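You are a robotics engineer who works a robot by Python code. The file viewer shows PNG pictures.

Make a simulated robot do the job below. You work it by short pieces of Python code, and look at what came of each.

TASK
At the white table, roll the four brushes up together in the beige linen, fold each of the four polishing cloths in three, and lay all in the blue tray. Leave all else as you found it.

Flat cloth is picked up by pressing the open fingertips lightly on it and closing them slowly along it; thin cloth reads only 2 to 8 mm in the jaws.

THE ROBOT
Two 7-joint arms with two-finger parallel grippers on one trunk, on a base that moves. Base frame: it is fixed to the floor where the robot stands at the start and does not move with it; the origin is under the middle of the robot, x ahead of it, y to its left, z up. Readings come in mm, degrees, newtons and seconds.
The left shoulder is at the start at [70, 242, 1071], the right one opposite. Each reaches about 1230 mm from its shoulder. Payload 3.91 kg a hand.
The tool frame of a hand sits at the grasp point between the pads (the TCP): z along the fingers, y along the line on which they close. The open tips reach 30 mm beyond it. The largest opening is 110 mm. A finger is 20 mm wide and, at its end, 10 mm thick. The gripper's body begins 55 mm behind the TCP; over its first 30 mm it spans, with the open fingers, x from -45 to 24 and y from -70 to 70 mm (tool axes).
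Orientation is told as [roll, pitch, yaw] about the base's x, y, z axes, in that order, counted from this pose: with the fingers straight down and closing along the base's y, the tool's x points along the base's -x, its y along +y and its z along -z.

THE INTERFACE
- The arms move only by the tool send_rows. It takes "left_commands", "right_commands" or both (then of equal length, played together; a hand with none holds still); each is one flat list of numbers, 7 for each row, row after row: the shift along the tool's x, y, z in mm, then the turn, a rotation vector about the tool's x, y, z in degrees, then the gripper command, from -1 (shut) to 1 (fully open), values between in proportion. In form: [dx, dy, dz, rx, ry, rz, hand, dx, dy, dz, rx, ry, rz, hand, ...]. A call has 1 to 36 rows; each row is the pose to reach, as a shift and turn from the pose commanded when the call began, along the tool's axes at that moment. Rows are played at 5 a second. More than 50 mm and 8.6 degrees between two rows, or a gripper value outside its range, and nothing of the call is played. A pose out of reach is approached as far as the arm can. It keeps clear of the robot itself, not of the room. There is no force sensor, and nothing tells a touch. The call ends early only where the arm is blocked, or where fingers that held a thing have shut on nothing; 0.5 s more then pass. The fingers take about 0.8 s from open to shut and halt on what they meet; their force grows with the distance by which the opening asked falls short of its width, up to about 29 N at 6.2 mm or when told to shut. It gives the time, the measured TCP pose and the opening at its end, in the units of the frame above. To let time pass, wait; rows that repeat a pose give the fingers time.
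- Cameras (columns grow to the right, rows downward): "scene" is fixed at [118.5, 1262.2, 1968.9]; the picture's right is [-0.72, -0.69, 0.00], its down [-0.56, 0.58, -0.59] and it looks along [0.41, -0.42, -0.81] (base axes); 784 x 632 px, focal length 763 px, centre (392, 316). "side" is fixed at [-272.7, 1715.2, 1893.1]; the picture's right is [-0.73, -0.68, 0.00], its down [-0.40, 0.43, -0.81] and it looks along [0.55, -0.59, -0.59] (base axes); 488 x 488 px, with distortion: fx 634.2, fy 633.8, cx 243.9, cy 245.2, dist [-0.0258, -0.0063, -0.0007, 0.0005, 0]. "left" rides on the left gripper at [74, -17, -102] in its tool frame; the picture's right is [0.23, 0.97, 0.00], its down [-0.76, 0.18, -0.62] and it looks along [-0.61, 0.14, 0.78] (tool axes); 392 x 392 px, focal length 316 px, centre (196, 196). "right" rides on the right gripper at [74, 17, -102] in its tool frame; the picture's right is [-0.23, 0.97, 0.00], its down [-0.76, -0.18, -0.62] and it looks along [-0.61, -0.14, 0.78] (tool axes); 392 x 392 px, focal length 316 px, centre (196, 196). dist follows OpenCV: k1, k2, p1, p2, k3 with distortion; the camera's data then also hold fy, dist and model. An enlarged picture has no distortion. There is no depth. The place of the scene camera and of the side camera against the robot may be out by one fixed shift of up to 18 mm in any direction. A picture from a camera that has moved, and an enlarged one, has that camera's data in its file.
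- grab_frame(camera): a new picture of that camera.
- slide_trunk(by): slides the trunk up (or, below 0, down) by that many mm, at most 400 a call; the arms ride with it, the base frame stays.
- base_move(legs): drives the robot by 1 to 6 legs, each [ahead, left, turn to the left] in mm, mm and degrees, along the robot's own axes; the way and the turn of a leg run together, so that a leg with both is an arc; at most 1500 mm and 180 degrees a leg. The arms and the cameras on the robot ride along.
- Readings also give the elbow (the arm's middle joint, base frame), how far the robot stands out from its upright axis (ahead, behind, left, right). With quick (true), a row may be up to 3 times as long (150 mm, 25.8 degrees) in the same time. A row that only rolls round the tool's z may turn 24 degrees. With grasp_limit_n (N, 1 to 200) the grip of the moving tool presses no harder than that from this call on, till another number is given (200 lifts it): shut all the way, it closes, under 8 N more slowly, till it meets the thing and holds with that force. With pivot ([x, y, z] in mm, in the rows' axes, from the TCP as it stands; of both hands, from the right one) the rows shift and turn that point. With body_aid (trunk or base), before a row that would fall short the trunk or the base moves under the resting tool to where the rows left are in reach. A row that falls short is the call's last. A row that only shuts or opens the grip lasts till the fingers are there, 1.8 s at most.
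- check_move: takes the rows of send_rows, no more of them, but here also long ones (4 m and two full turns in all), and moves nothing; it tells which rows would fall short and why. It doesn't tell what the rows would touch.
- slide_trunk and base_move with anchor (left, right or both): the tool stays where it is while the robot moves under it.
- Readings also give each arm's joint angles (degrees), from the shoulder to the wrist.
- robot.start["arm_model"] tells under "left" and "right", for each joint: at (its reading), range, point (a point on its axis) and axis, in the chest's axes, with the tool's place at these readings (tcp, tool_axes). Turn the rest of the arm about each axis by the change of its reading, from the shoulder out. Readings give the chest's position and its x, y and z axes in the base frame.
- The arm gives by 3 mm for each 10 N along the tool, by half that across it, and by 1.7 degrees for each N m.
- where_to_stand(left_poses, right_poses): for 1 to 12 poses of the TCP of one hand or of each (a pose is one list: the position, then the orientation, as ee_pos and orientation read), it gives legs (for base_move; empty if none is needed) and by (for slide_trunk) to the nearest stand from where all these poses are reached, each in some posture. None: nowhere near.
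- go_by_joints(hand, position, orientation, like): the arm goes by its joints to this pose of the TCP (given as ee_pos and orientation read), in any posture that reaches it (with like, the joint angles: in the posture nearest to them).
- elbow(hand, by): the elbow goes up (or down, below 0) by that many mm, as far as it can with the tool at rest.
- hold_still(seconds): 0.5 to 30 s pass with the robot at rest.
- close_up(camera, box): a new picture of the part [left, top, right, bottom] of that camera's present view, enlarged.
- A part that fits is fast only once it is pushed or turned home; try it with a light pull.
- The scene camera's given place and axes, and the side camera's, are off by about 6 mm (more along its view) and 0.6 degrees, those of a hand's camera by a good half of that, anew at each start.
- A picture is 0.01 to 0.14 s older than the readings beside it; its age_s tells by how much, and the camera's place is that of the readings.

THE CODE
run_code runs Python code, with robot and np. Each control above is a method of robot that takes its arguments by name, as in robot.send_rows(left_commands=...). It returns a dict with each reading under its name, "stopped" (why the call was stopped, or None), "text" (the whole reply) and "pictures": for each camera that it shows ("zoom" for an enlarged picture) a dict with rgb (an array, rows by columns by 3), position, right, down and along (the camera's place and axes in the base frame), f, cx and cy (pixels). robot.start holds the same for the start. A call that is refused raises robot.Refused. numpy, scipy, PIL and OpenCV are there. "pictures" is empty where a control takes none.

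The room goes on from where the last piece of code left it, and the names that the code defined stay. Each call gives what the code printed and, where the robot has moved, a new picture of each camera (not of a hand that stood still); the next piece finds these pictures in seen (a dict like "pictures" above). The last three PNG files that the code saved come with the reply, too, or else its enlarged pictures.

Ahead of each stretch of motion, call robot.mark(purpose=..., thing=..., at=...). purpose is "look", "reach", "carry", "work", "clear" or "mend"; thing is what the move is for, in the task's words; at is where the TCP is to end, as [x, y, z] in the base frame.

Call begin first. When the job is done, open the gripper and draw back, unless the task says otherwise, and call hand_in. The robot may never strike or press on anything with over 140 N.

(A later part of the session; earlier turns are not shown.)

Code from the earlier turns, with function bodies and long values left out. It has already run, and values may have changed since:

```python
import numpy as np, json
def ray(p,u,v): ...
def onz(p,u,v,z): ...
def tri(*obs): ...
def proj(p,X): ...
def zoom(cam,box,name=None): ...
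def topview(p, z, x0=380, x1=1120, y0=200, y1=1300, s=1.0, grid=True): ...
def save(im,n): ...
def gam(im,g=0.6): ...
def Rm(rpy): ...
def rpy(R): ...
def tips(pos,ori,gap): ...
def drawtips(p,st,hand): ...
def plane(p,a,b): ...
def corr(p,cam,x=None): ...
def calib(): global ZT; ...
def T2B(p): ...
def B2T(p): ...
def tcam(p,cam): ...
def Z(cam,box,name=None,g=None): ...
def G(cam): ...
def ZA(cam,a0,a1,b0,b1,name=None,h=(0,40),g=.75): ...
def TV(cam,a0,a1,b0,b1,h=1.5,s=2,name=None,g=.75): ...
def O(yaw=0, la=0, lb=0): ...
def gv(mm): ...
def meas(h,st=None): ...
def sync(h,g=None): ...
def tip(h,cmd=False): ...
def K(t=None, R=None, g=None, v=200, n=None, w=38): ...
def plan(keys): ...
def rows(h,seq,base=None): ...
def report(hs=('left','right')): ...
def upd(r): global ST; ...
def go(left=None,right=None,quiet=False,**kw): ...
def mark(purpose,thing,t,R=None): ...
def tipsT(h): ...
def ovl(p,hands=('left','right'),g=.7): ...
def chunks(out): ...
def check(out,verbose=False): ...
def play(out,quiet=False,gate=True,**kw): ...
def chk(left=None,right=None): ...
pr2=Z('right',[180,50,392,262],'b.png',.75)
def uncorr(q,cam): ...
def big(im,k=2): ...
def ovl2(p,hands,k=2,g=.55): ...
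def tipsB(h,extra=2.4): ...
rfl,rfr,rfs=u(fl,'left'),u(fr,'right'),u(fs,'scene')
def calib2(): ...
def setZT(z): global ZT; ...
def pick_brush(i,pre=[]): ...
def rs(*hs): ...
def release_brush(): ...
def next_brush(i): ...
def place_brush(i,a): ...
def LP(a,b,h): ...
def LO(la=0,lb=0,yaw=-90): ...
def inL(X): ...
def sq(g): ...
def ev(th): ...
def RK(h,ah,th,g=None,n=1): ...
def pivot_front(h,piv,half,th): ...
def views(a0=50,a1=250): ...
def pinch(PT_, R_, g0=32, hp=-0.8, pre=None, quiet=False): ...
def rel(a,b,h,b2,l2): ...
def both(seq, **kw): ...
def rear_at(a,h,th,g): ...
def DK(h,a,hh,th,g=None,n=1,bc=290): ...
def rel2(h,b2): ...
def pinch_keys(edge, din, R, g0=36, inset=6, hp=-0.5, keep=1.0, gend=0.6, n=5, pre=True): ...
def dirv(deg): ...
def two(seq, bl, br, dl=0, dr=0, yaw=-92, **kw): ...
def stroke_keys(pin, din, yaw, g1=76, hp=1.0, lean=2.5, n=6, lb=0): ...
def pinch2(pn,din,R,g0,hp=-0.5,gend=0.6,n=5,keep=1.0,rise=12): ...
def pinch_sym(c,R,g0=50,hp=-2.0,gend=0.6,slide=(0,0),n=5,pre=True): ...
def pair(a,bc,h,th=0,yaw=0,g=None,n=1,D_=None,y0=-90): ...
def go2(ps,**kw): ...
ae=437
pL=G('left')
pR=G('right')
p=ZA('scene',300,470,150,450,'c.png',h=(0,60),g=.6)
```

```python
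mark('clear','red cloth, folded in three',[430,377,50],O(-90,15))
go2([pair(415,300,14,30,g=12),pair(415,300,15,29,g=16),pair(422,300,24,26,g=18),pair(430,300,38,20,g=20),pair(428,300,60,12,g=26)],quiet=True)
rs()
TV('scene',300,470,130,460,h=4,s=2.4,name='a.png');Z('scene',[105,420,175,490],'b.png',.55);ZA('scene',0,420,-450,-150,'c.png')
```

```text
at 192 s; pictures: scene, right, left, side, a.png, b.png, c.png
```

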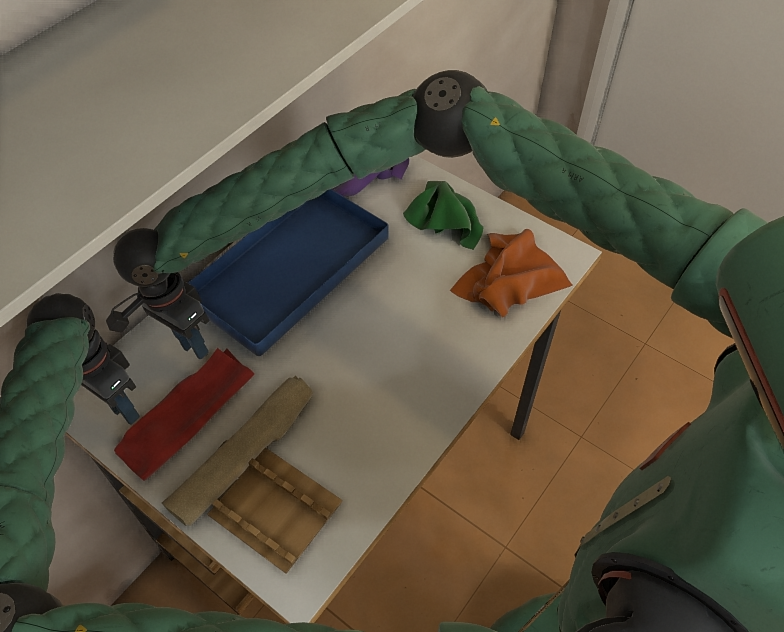

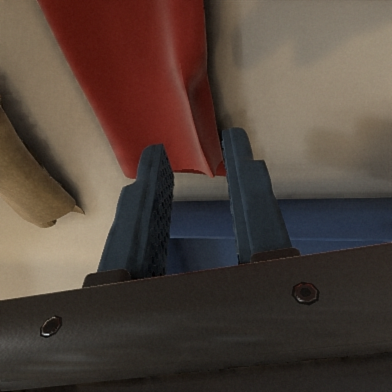

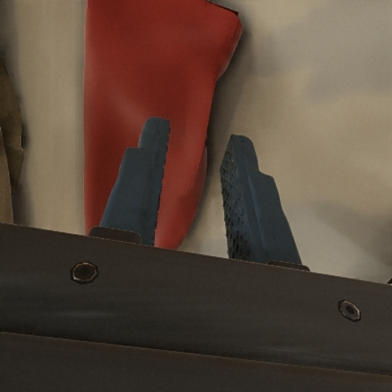

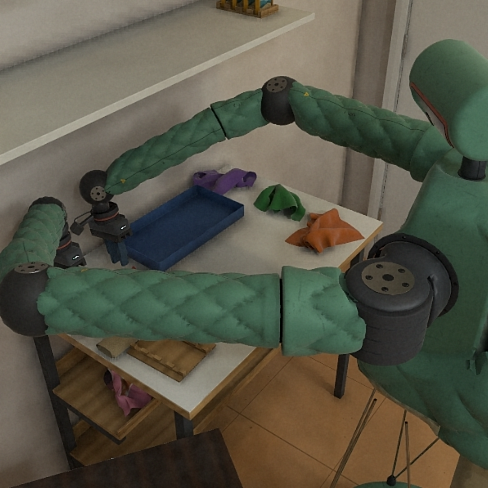

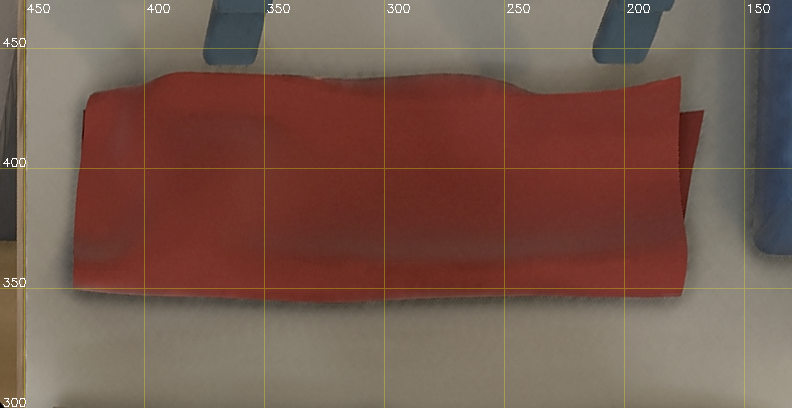

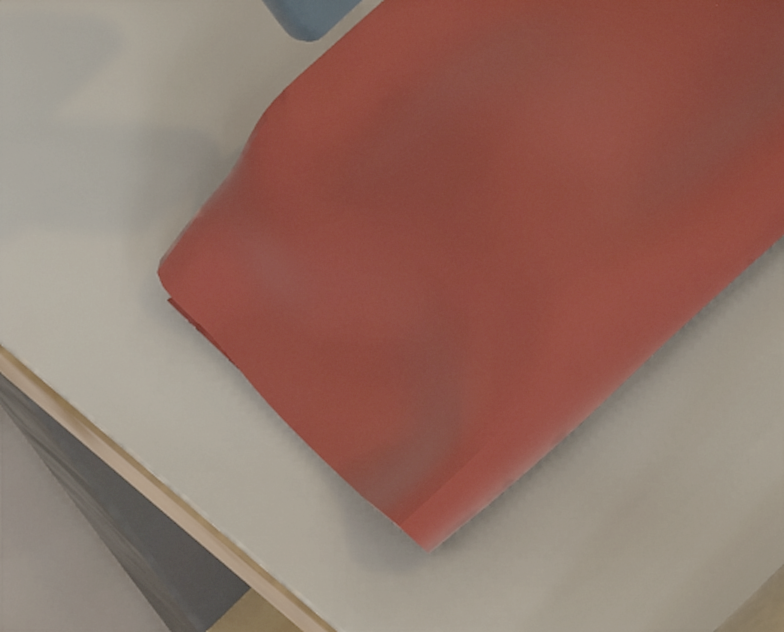

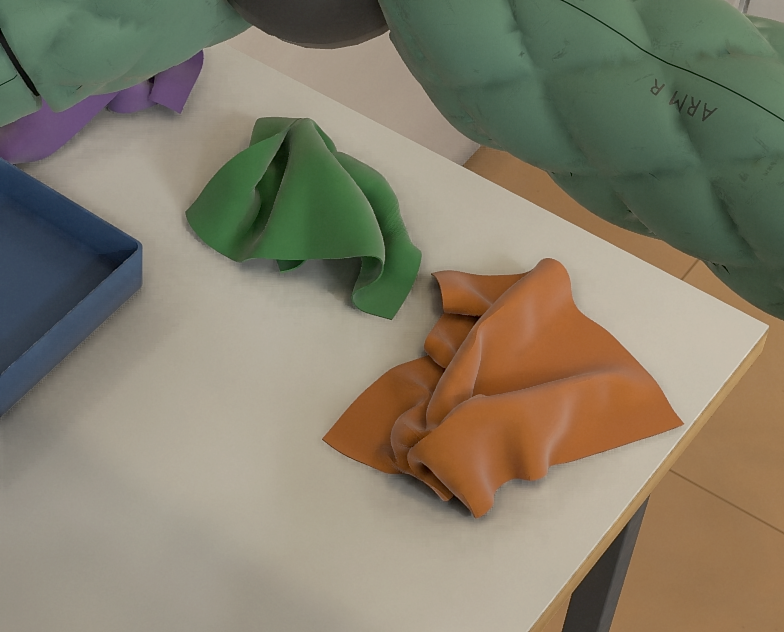

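```python
so=Z('scene',[445,220,575,325],'a.png',.7);do=Z('side',[280,185,370,275]);save(big(gam(do['rgb'],.7),1.6),'b.png')
save(big(gam(pr2['rgb'],.7),2),'c.png')
```

```text
at 192 s; pictures: a.png, b.png, c.png
```

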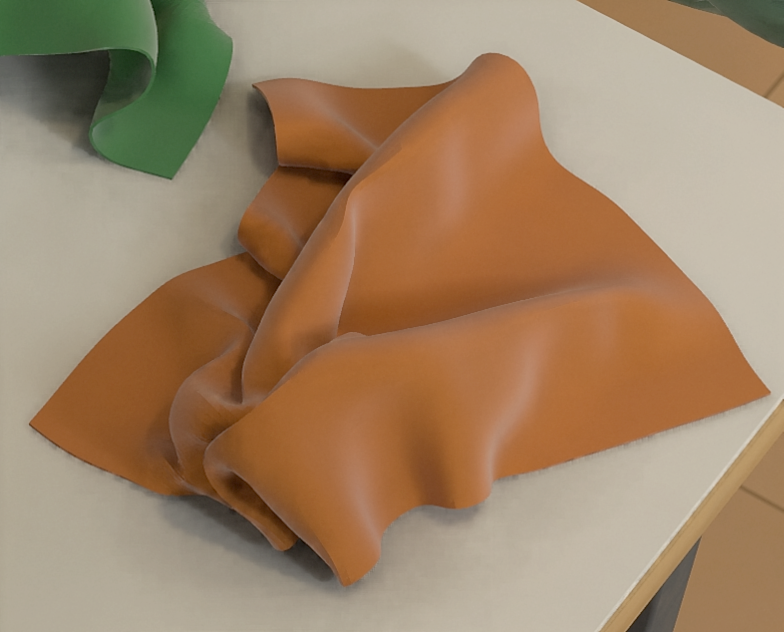

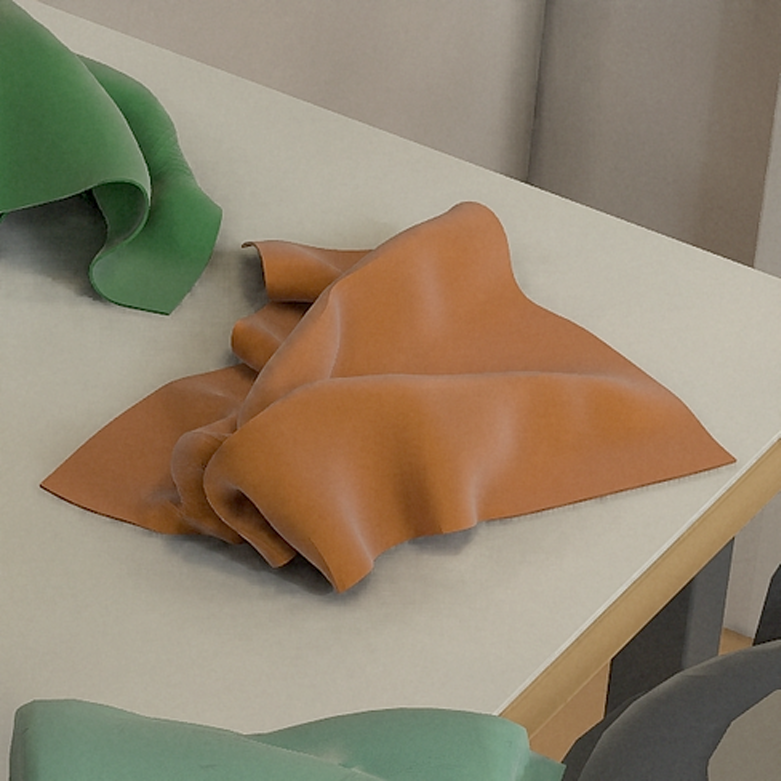

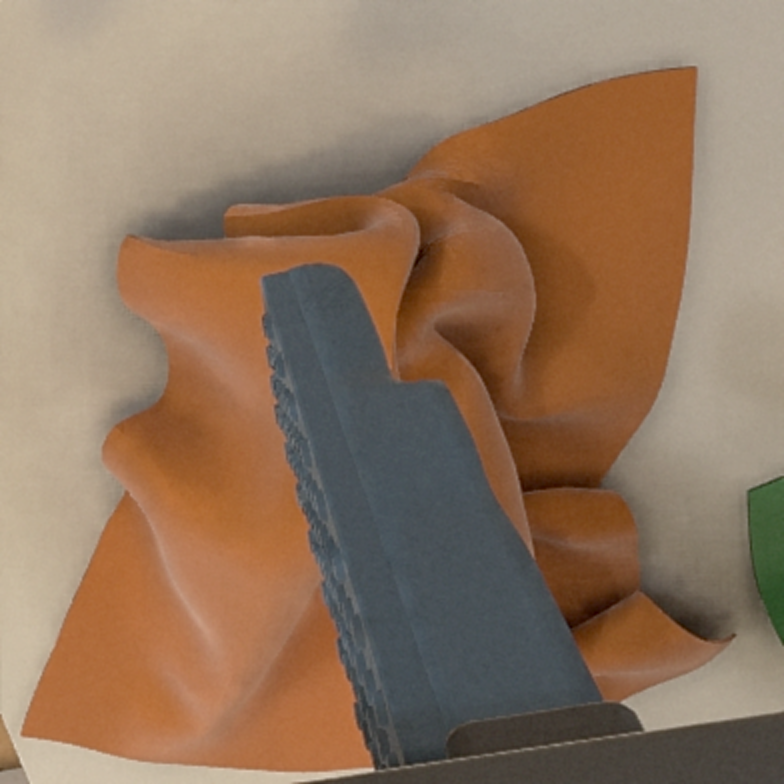

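```python
k=1.6
r2=tcam(rfr,'right')   # earlier right view, corrected
pr2c=tcam(uncorr(pr2,'right'),'right') if False else None
pts={'C1':((31,424),(41,486)),'C2':((770,392),(736,461)),'C3':((253,86),(243,246)),'tip1':((345,587),(340,592)),'tip2':((285,549),(279,567)),'w1':((470,508),(465,527)),'w0':((495,480),(478,522)),
'e1':((552,158),(522,290)),'top':((490,53),(468,202)),'e2':((455,80),(378,248)),'e3':((277,165),(267,301)),'lobe':((238,235),(231,340)),'e4':((172,281),(168,383)),'G1':((172,179),(167,315)),'G2':((232,40),(221,208))}
X={}
for n,(a_,b_) in pts.items():
    X[n],e=tri((so,*a_),(do,b_[0]/k,b_[1]/k));print(n,X[n],e)
L_=lambda *ns: sum(np.linalg.norm(X[a_]-X[b_]) for a_,b_ in zip(ns,ns[1:]))
print(L_('C2','e1','top','e2','C3'),L_('C1','C2'),L_('C1','C3'))
save(gam(topview(so,10,-10,260,-450,-150,2.6),.7),'a.png')
```

```text
C1 [ 181.6 -184.8    1.2] [0.0, 0.0]
C2 [   2.9 -337.5    0.4] [0.1, 0.1]
C3 [ 202.1 -343.1    5.2] [0.2, 0.2]
tip1 [  67.1 -187.2    7.1] [0.1, 0.1]
tip2 [  90.3 -188.5    6.1] [0.6, 0.6]
w1 [  49.1 -231.5   14.8] [1.6, 1.6]
w0 [  53.6 -253.4    2.2] [0.2, 0.2]
e1 [ 105.6 -371.8    9.9] [0.2, 0.2]
top [ 139.  -386.5   25.6] [1.3, 1.3]
e2 [ 157.6 -379.9    4.2] [9.3, 9.3]
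e3 [ 177.2 -319.2    4.8] [0.1, 0.1]
lobe [ 167.3 -279.2   14.3] [0.0, 0.0]
e4 [ 178.  -257.9    3.8] [0.4, 0.4]
G1 [ 203.  -296.1    0.9] [0.2, 0.2]
G2 [ 216.2 -350.5   11.9] [0.1, 0.1]
235.28338521837975 235.0566314742045 159.67197625131345
at 192 s; pictures: a.png
```

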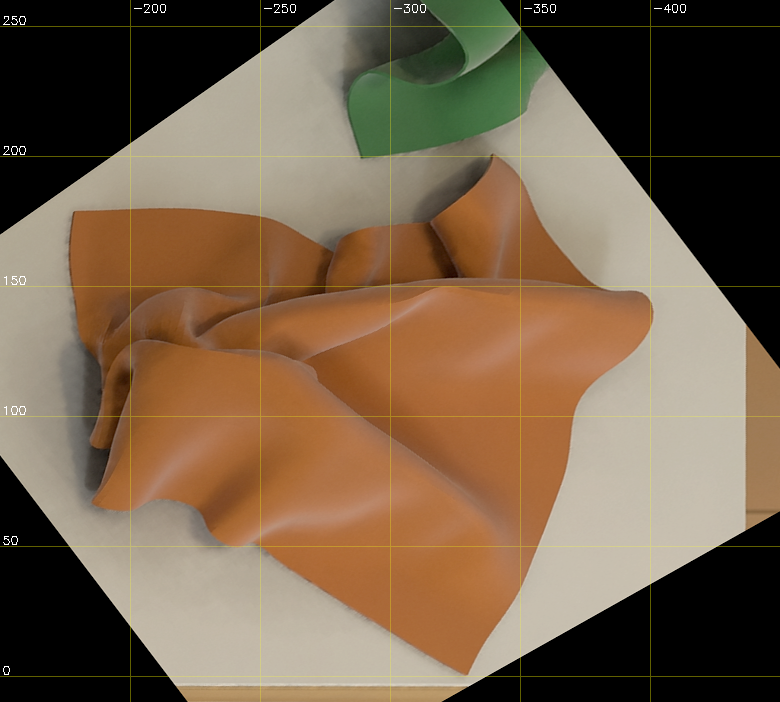

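```python
mark('reach','far corners of the orange cloth',[182,-343,1],O(-90))
go(left=[K([400,350,85],O(-88,8),32,v=240),K([200,15,95],O(-45),36,v=245)],right=[K([400,190,88],O(-90,8),32),K([225,-182,90],O(-90),32)],quiet=True)
r=robot.base_move(legs=[[-42,-163,0]]);upd(r);print(r['stopped'],B2T(list(r['robot x, y, heading'][:2])+[0]),r['robot x, y, heading'])
rs();report()
pR=G('right');save(big(gam(pR['rgb'],.65)),'a.png');pL=G('left');save(big(gam(pL['rgb'],.65)),'b.png')
```

```text
None [-487.26906893  -22.01515302 -800.5       ] [-35.1, 628.6, 6.7]
left tip [ 158.9 -149.    93.8] err [0. 0. 0.] 0.0 gap 35.3 J [94, 15, -108, 106, 88, -73, 46] elb [113. 332. 468.]
right tip [ 183.4 -345.6   91.1] err [0. 0. 0.] 0.0 gap 31.6 J [106, 59, -124, 117, -92, 68, -34] elb [-114. -708.  504.]
at 198 s; pictures: scene, right, left, side, a.png, b.png
```

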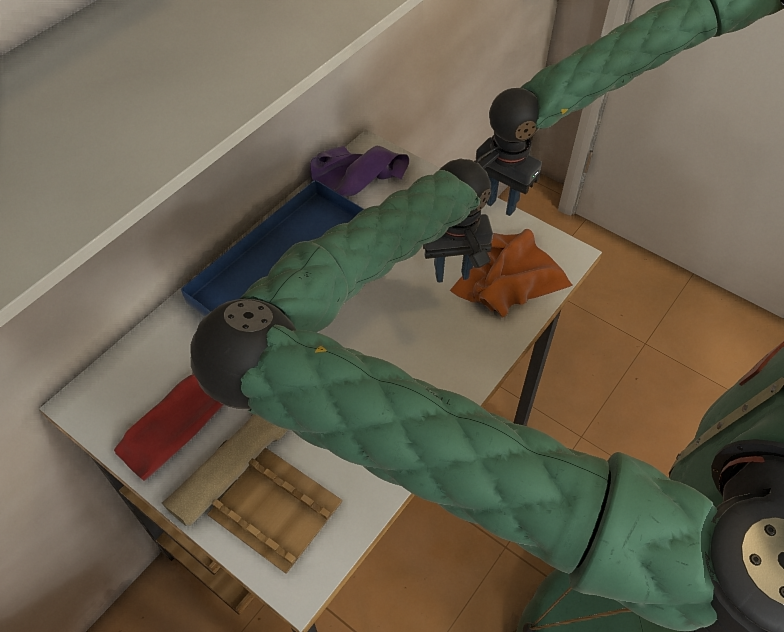

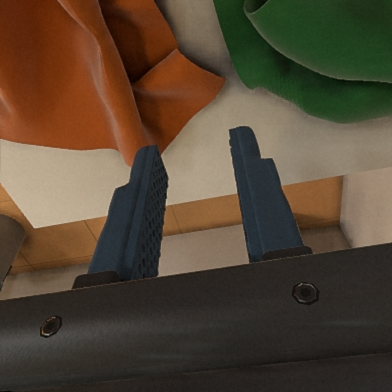

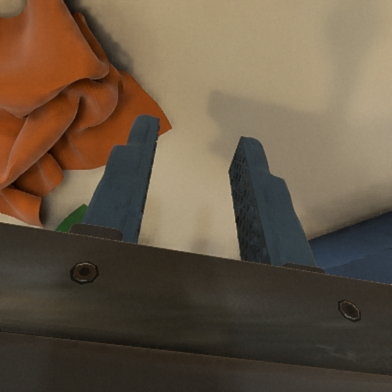

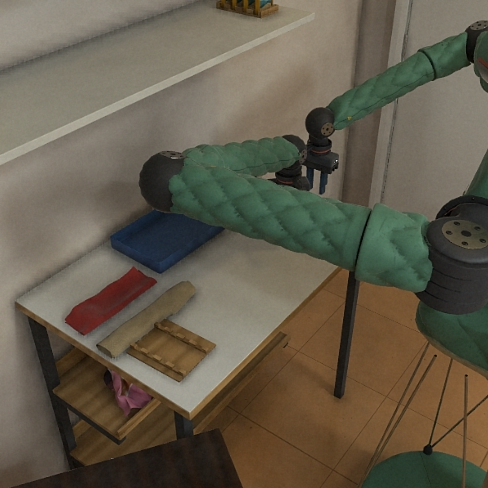

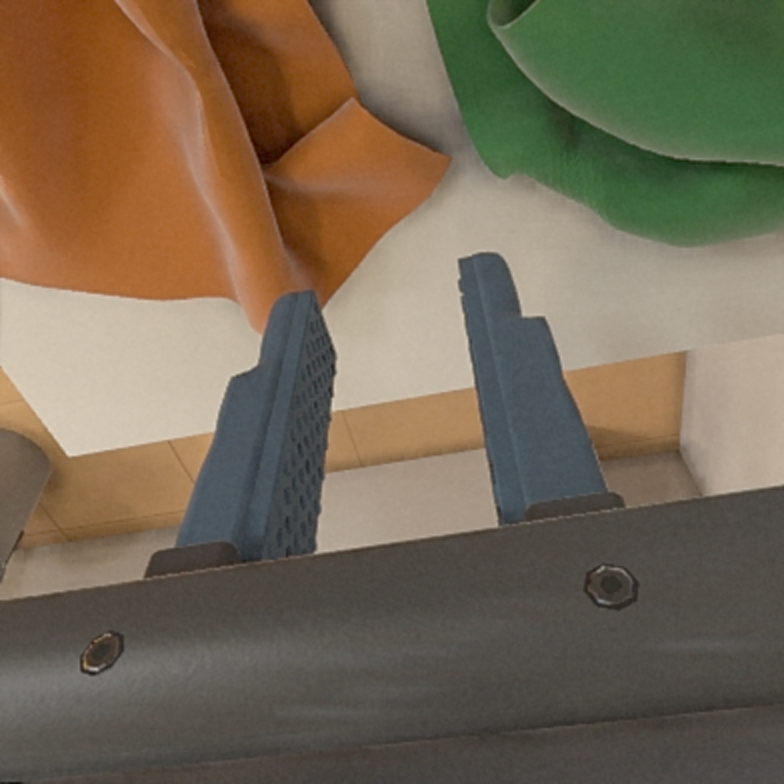

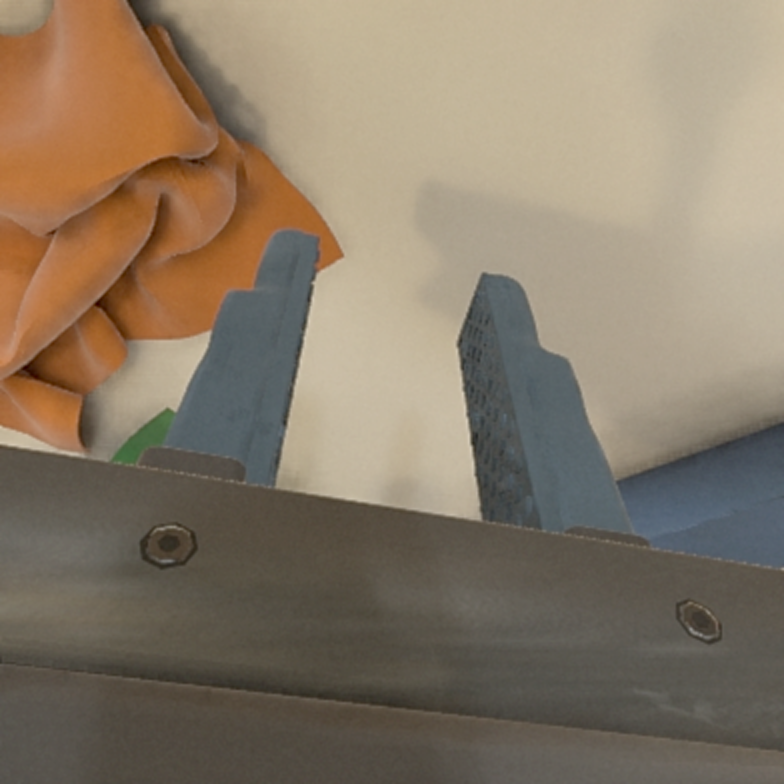

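```python
print(tri((pR,225.5,78.5),(so,253,86)),onz(pL,172,128,1.5))
rs()
kr=pinch_sym([182.5,-346],O(-90),30,hp=-1.2,slide=(7,0))
go(left=[K([161,-165,70],O(-45),40),K([160,-172,55],n=2)],right=[K([183,-346,45],O(-90),30),K([183,-346,28],n=1)]+kr)
save(big(gam(G('right')['rgb'],.65)),'a.png')
```

```text
(array([ 203.1, -342.7,    4.7]), [0.9, 0.9]) [ 181.43120013 -183.38536284    1.5       ]
t 201.2
left tip [ 160.5 -171.5   54.9] err [ 0.4  0.5 -0.1] 0.4 gap 40.3 J [91, 12, -109, 103, 86, -71, 46] elb [118. 304. 444.]
right tip [ 189.9 -345.5    1.5] err [0.6 0.5 1.3] 0.2 gap 0.0 J [94, 57, -121, 112, -99, 64, -33] elb [ -92. -697.  454.]
at 201 s; pictures: scene, right, left, side, a.png
```

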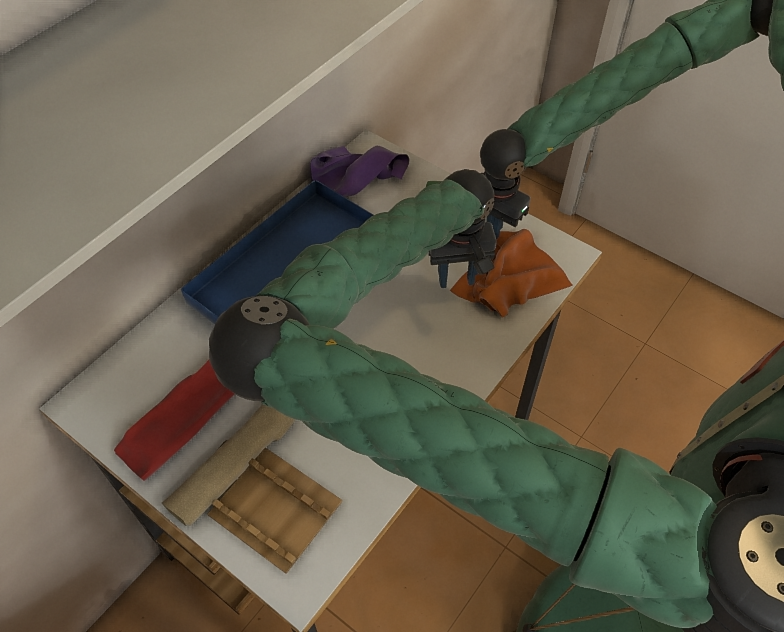

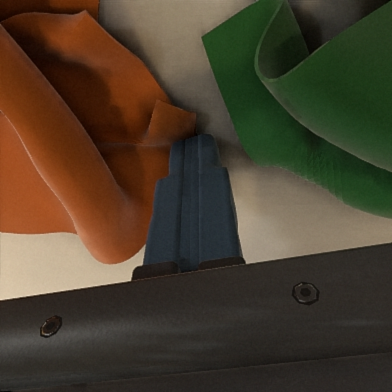

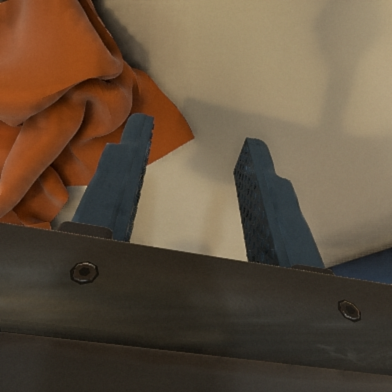

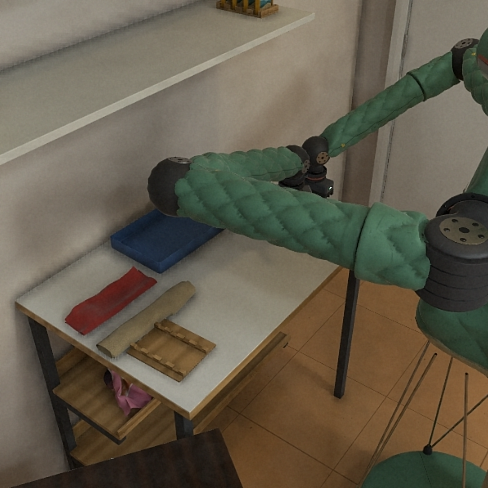

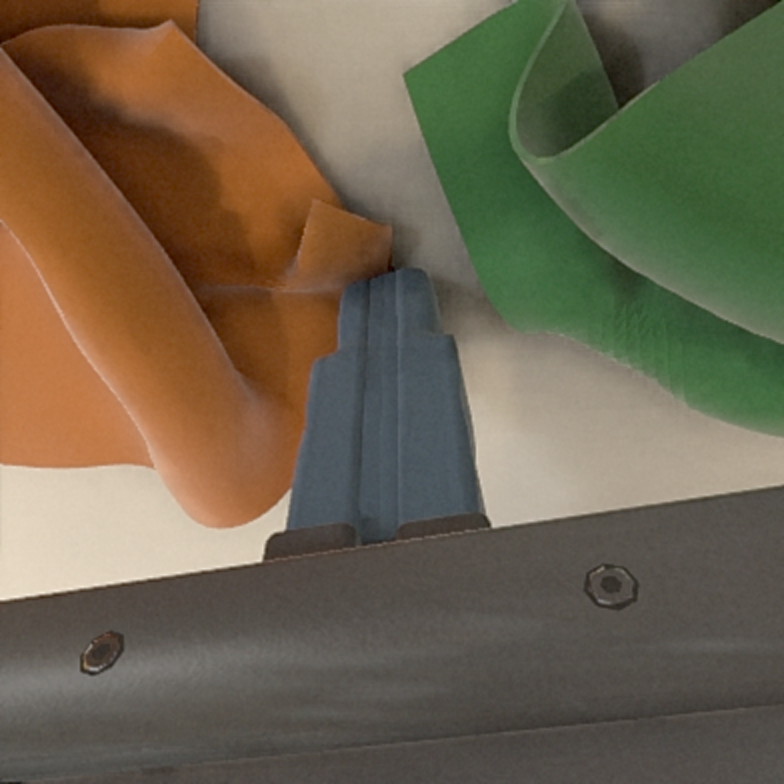

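```python
mark('mend','right far corner of the orange cloth',[178,-345,1],O(-180))
rs()
go(right=[K([190,-345,14],n=1),K([188,-345,42],O(-98),g=12,n=1),K([182,-345,52],O(-180),g=56,w=42)])
rs();pR=G('right');save(big(ovl(pR,['right'],.65)),'a.png');TV('right',100,260,-420,-260,h=4,s=4.5,name='b.png')
```

```text
t 204.2
right tip [ 181.2 -345.2   50.9] err [-0.9 -0.2 -1.1] 0.2 gap 56.0 J [96, 60, -117, 116, -98, 69, 57] elb [-113. -713.  460.]
at 204 s; pictures: scene, right, side, a.png, b.png
```

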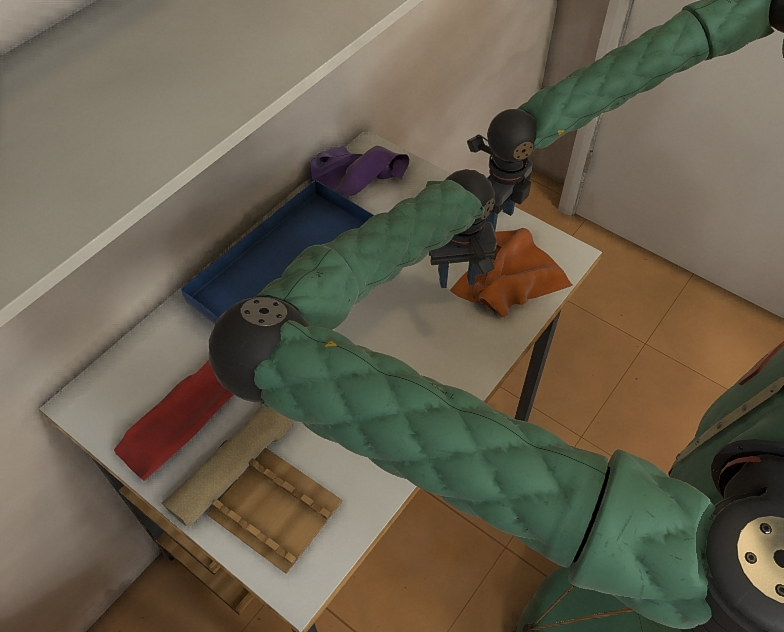

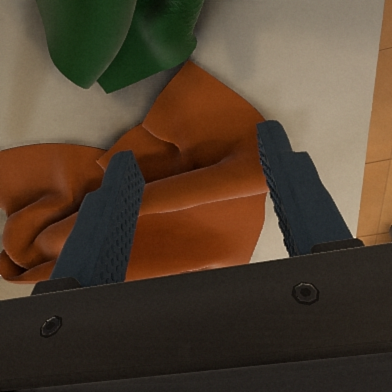

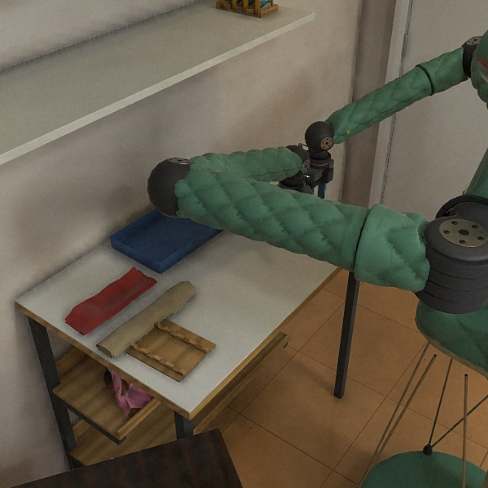

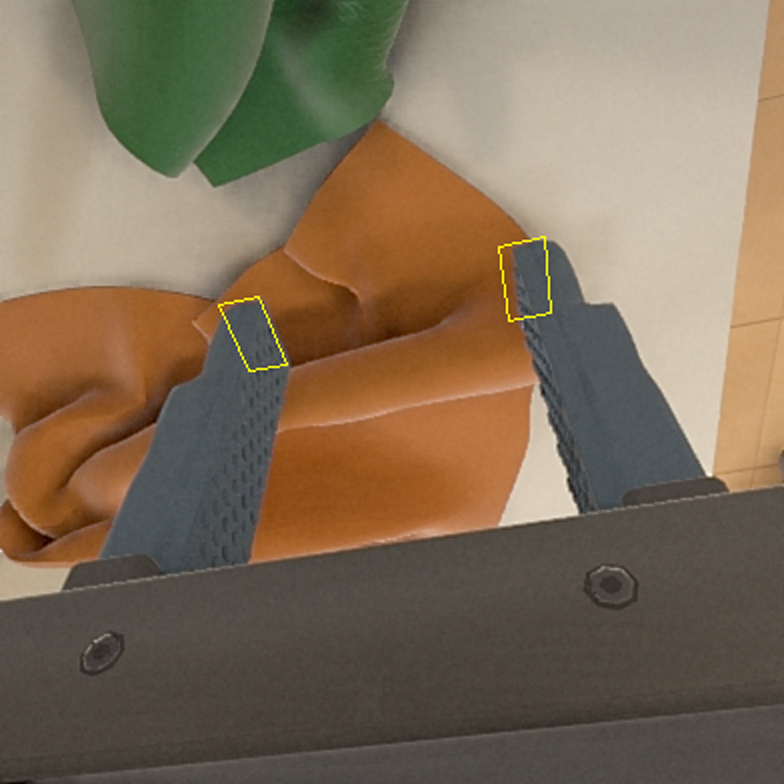

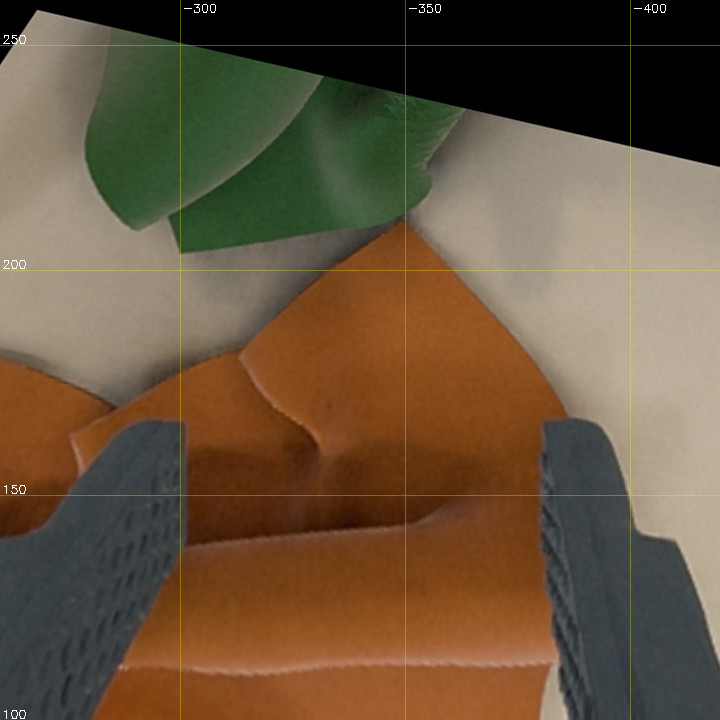

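```python
def roll_rows(t0,t1,y0,y1,g0,g1,n):
    return [K(np.array(t0)+(np.array(t1)-t0)*(i+1)/n,O(y0+(y1-y0)*(i+1)/n),g=g0+(g1-g0)*(i+1)/n,n=1) for i in range(n)]
c=[181,-361]
go(right=[K([181,-355,45],O(-115),44,w=42),K([*c,28],O(-52),34,w=42)]+pinch_sym(c,O(-52),34,hp=-1.8,slide=(3.9,3.1)))
save(big(gam(G('right')['rgb'],.65)),'a.png')
```

```text
t 210.6
right tip [ 185.4 -358.1    1.4] err [ 0.6 -0.2  1.8] 0.2 gap 2.5 J [96, 58, -122, 113, -99, 64, -72] elb [-102. -705.  454.]
at 211 s; pictures: scene, right, side, a.png
```

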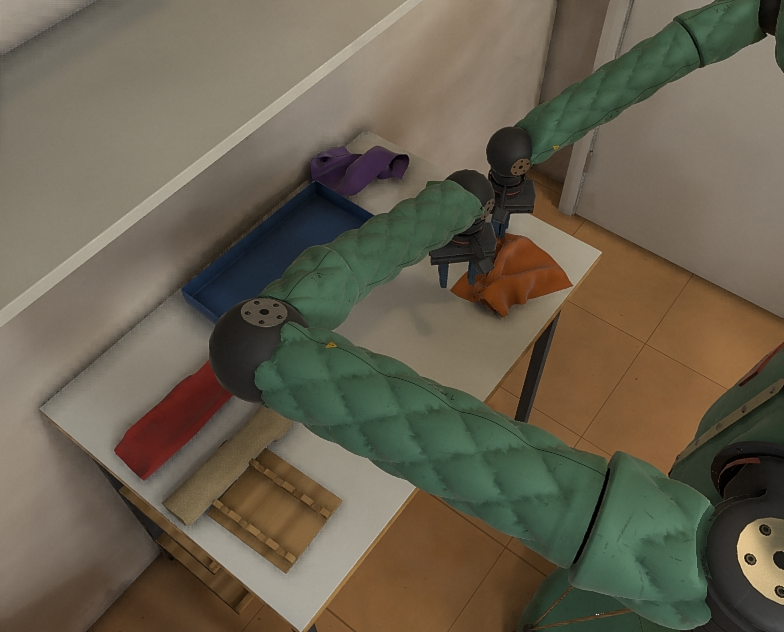

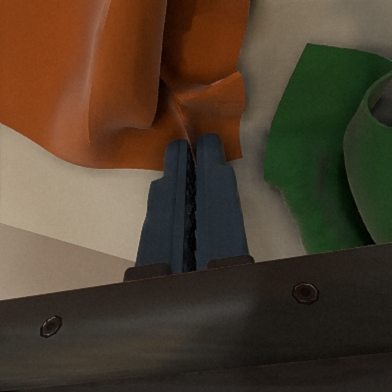

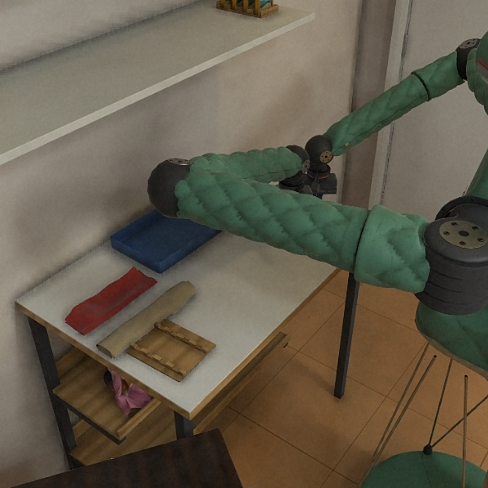

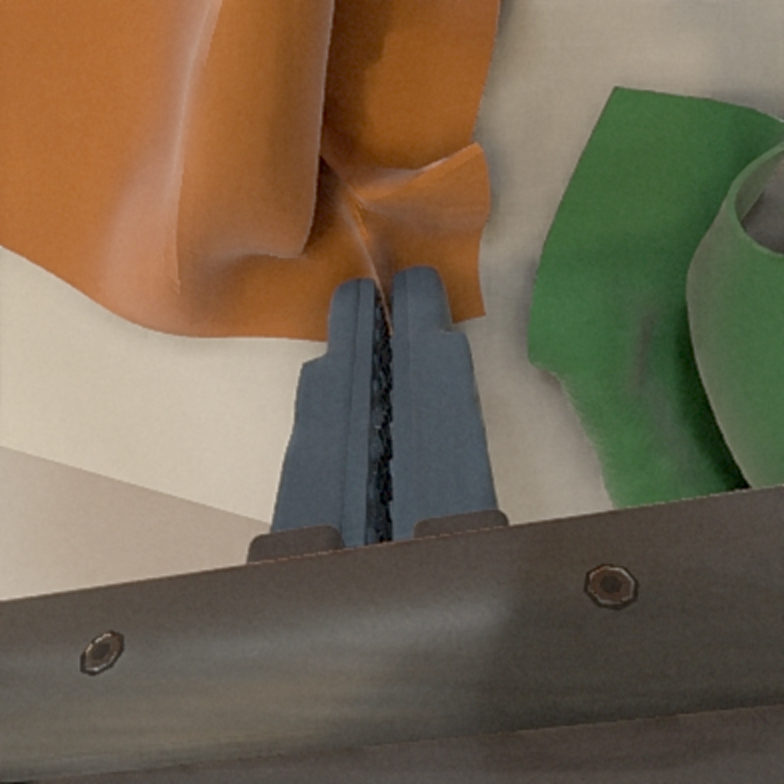

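```python
pL=G('left');C1=onz(pL,193,137,1.5);print(C1)
TV('left',80,220,-280,-140,h=1.5,s=4.5,name='b.png')
rs('left')
c=[156,-193.5]
mark('reach','left far corner of the orange cloth',[*c,1],O(-90))
go(left=[K([*c,26],O(-90),30,w=42)]+pinch_sym(c,O(-90),30,hp=-1.8,slide=(5,0)))
save(big(gam(G('left')['rgb'],.65)),'a.png')
```

```text
[ 179.59948209 -185.24198434    1.5       ]
t 214.5
left tip [ 160.  -194.5    1.5] err [-0.8 -1.   1.9] 0.6 gap 0.0 J [88, 9, -111, 98, 84, -69, 0] elb [121. 275. 410.]
at 215 s; pictures: scene, left, side, b.png, a.png
```

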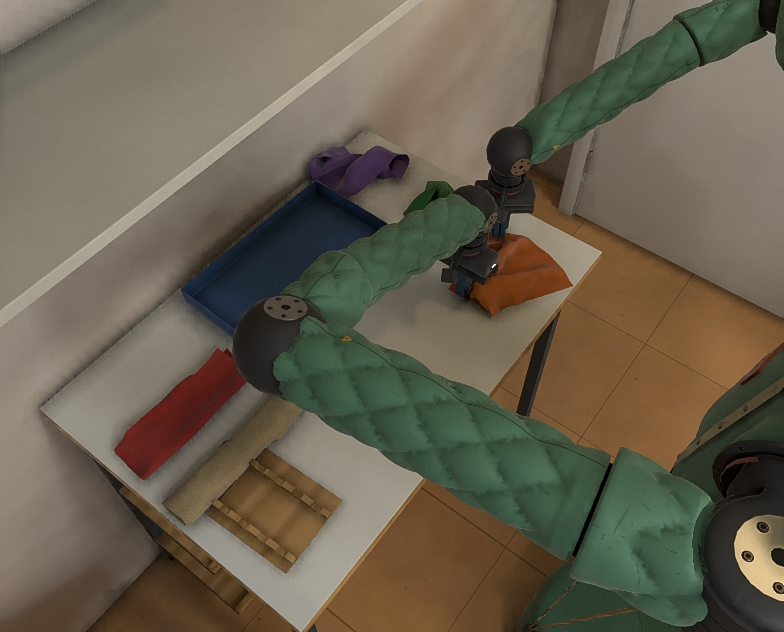

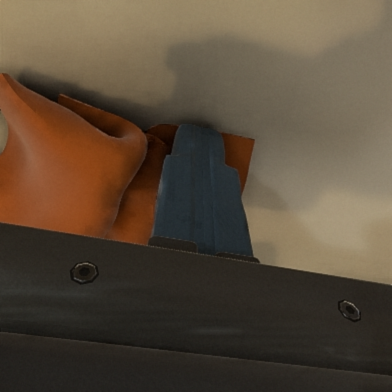

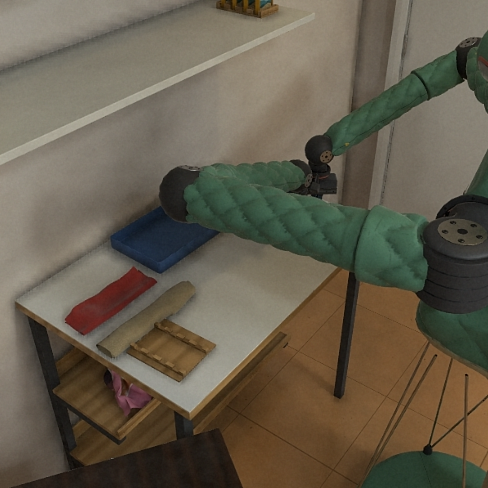

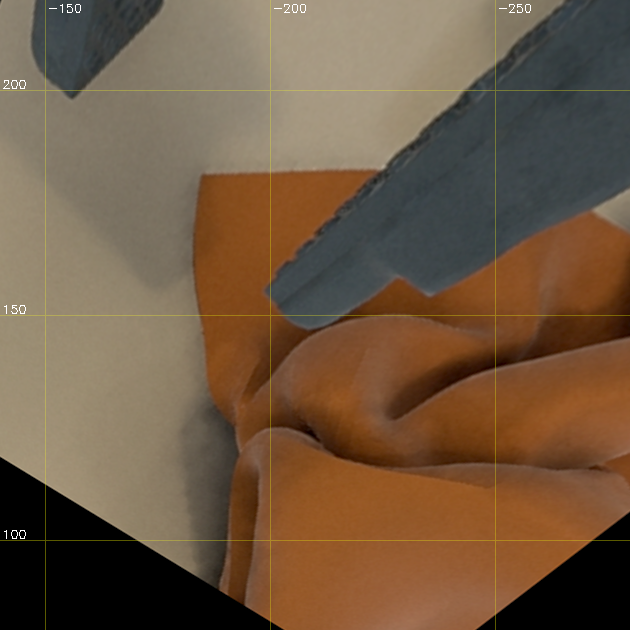

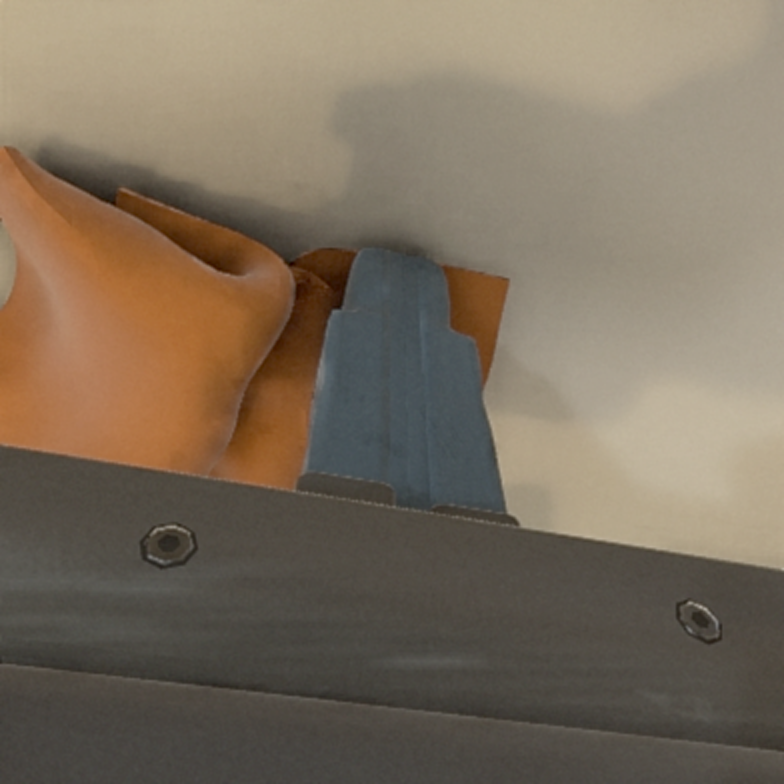

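```python
mark('mend','left far corner of the orange cloth',[185,-182,1],O(-90))
go(left=[K([190,-183,0],n=4),K([190,-183,8],g=10,n=1),K([184,-183,14],g=50,n=2)])
rs('left');pL=G('left');save(big(ovl(pL,['left'],.65)),'a.png');TV('left',110,250,-270,-130,h=1.5,s=4.5,name='b.png')
```

```text
t 216.4
left tip [ 184.2 -183.    14. ] err [0.4 0.1 0. ] 0.5 gap 50.4 J [89, 10, -111, 97, 86, -69, -2] elb [120. 286. 418.]
at 216 s; pictures: scene, left, side, a.png, b.png
```

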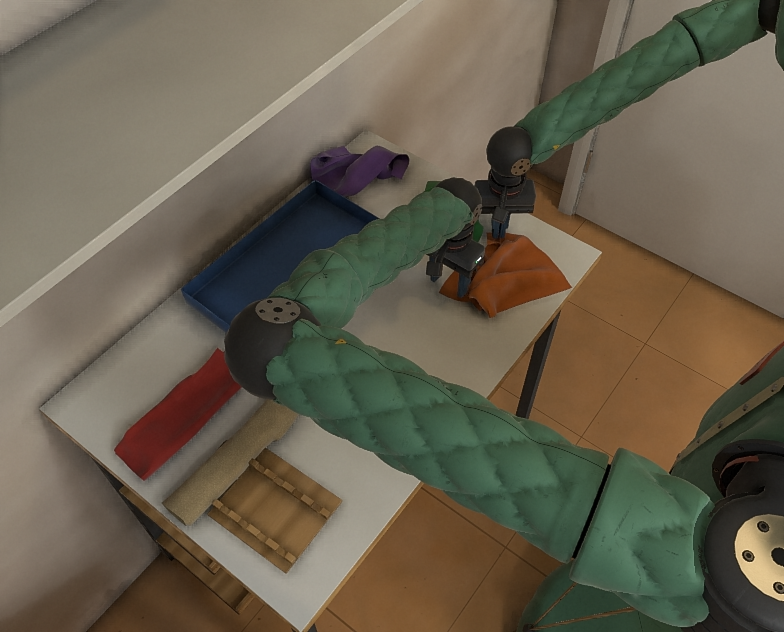

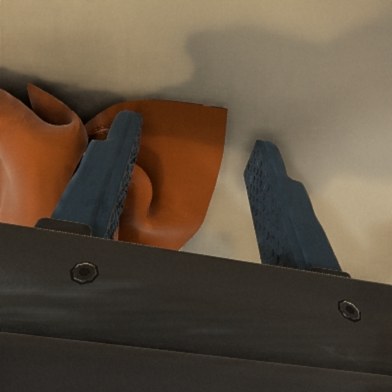

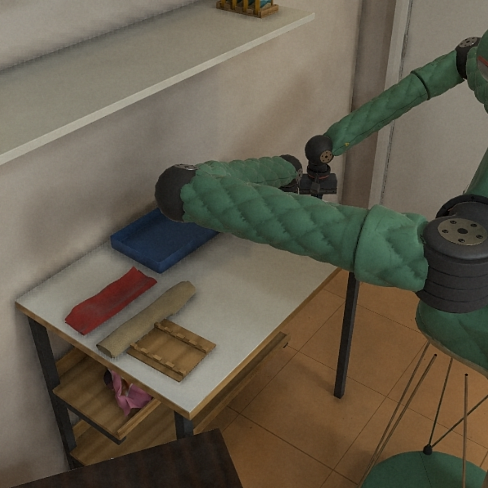

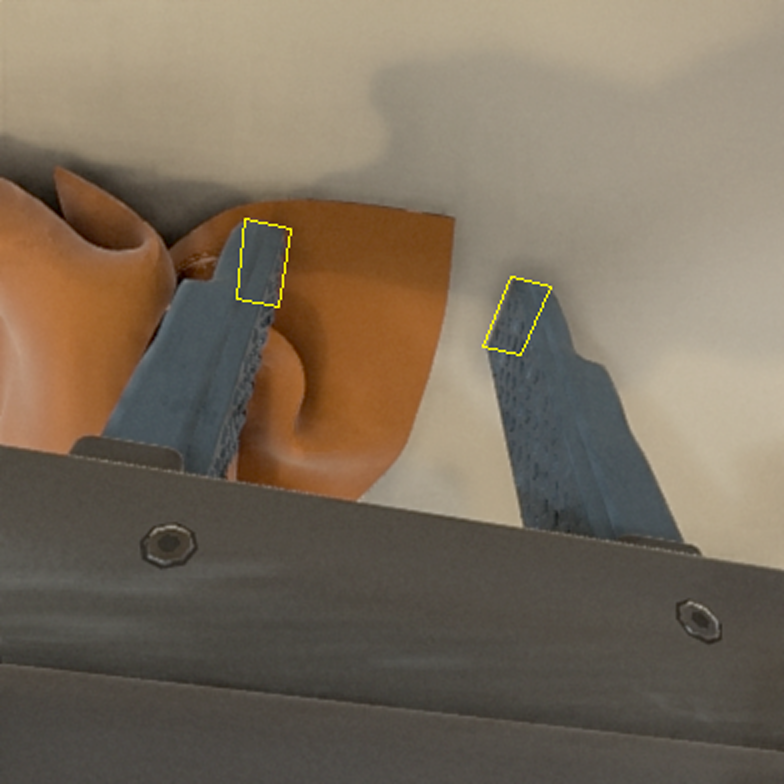

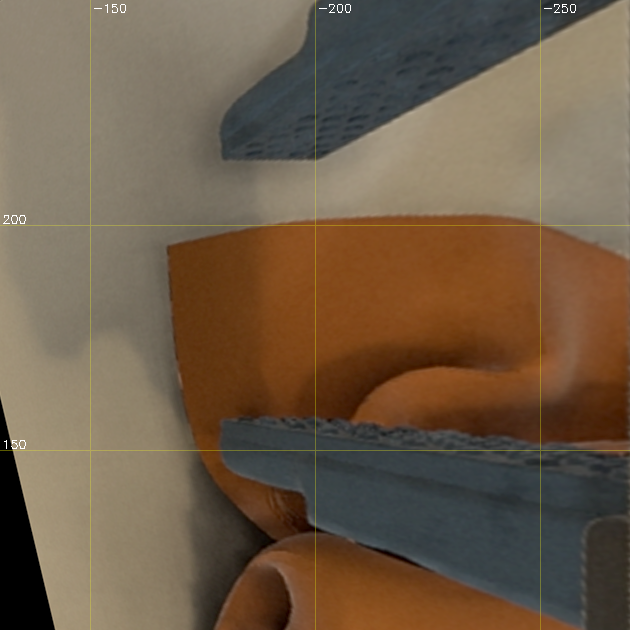

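```python
c=[190,-206]
go(left=[K([186,-188,30],O(-75),52),K([*c,24],O(2),56,w=42)],right=[K([183,-364,12],O(-52)),K([178,-385,22],O(-52))],quiet=True)
rs('left')
go(left=pinch_sym(c,O(2),56,hp=-2.6,slide=(0,7),n=6))
save(big(gam(G('left')['rgb'],.65)),'a.png');save(big(gam(G('right')['rgb'],.65)),'b.png')
```

```text
t 222.8
left tip [ 190.  -200.     1.1] err [ 0.1 -0.8  2.3] 0.5 gap 3.1 J [86, 9, -109, 95, 84, -70, 90] elb [120. 273. 396.]
at 223 s; pictures: scene, right, left, side, a.png, b.png
```

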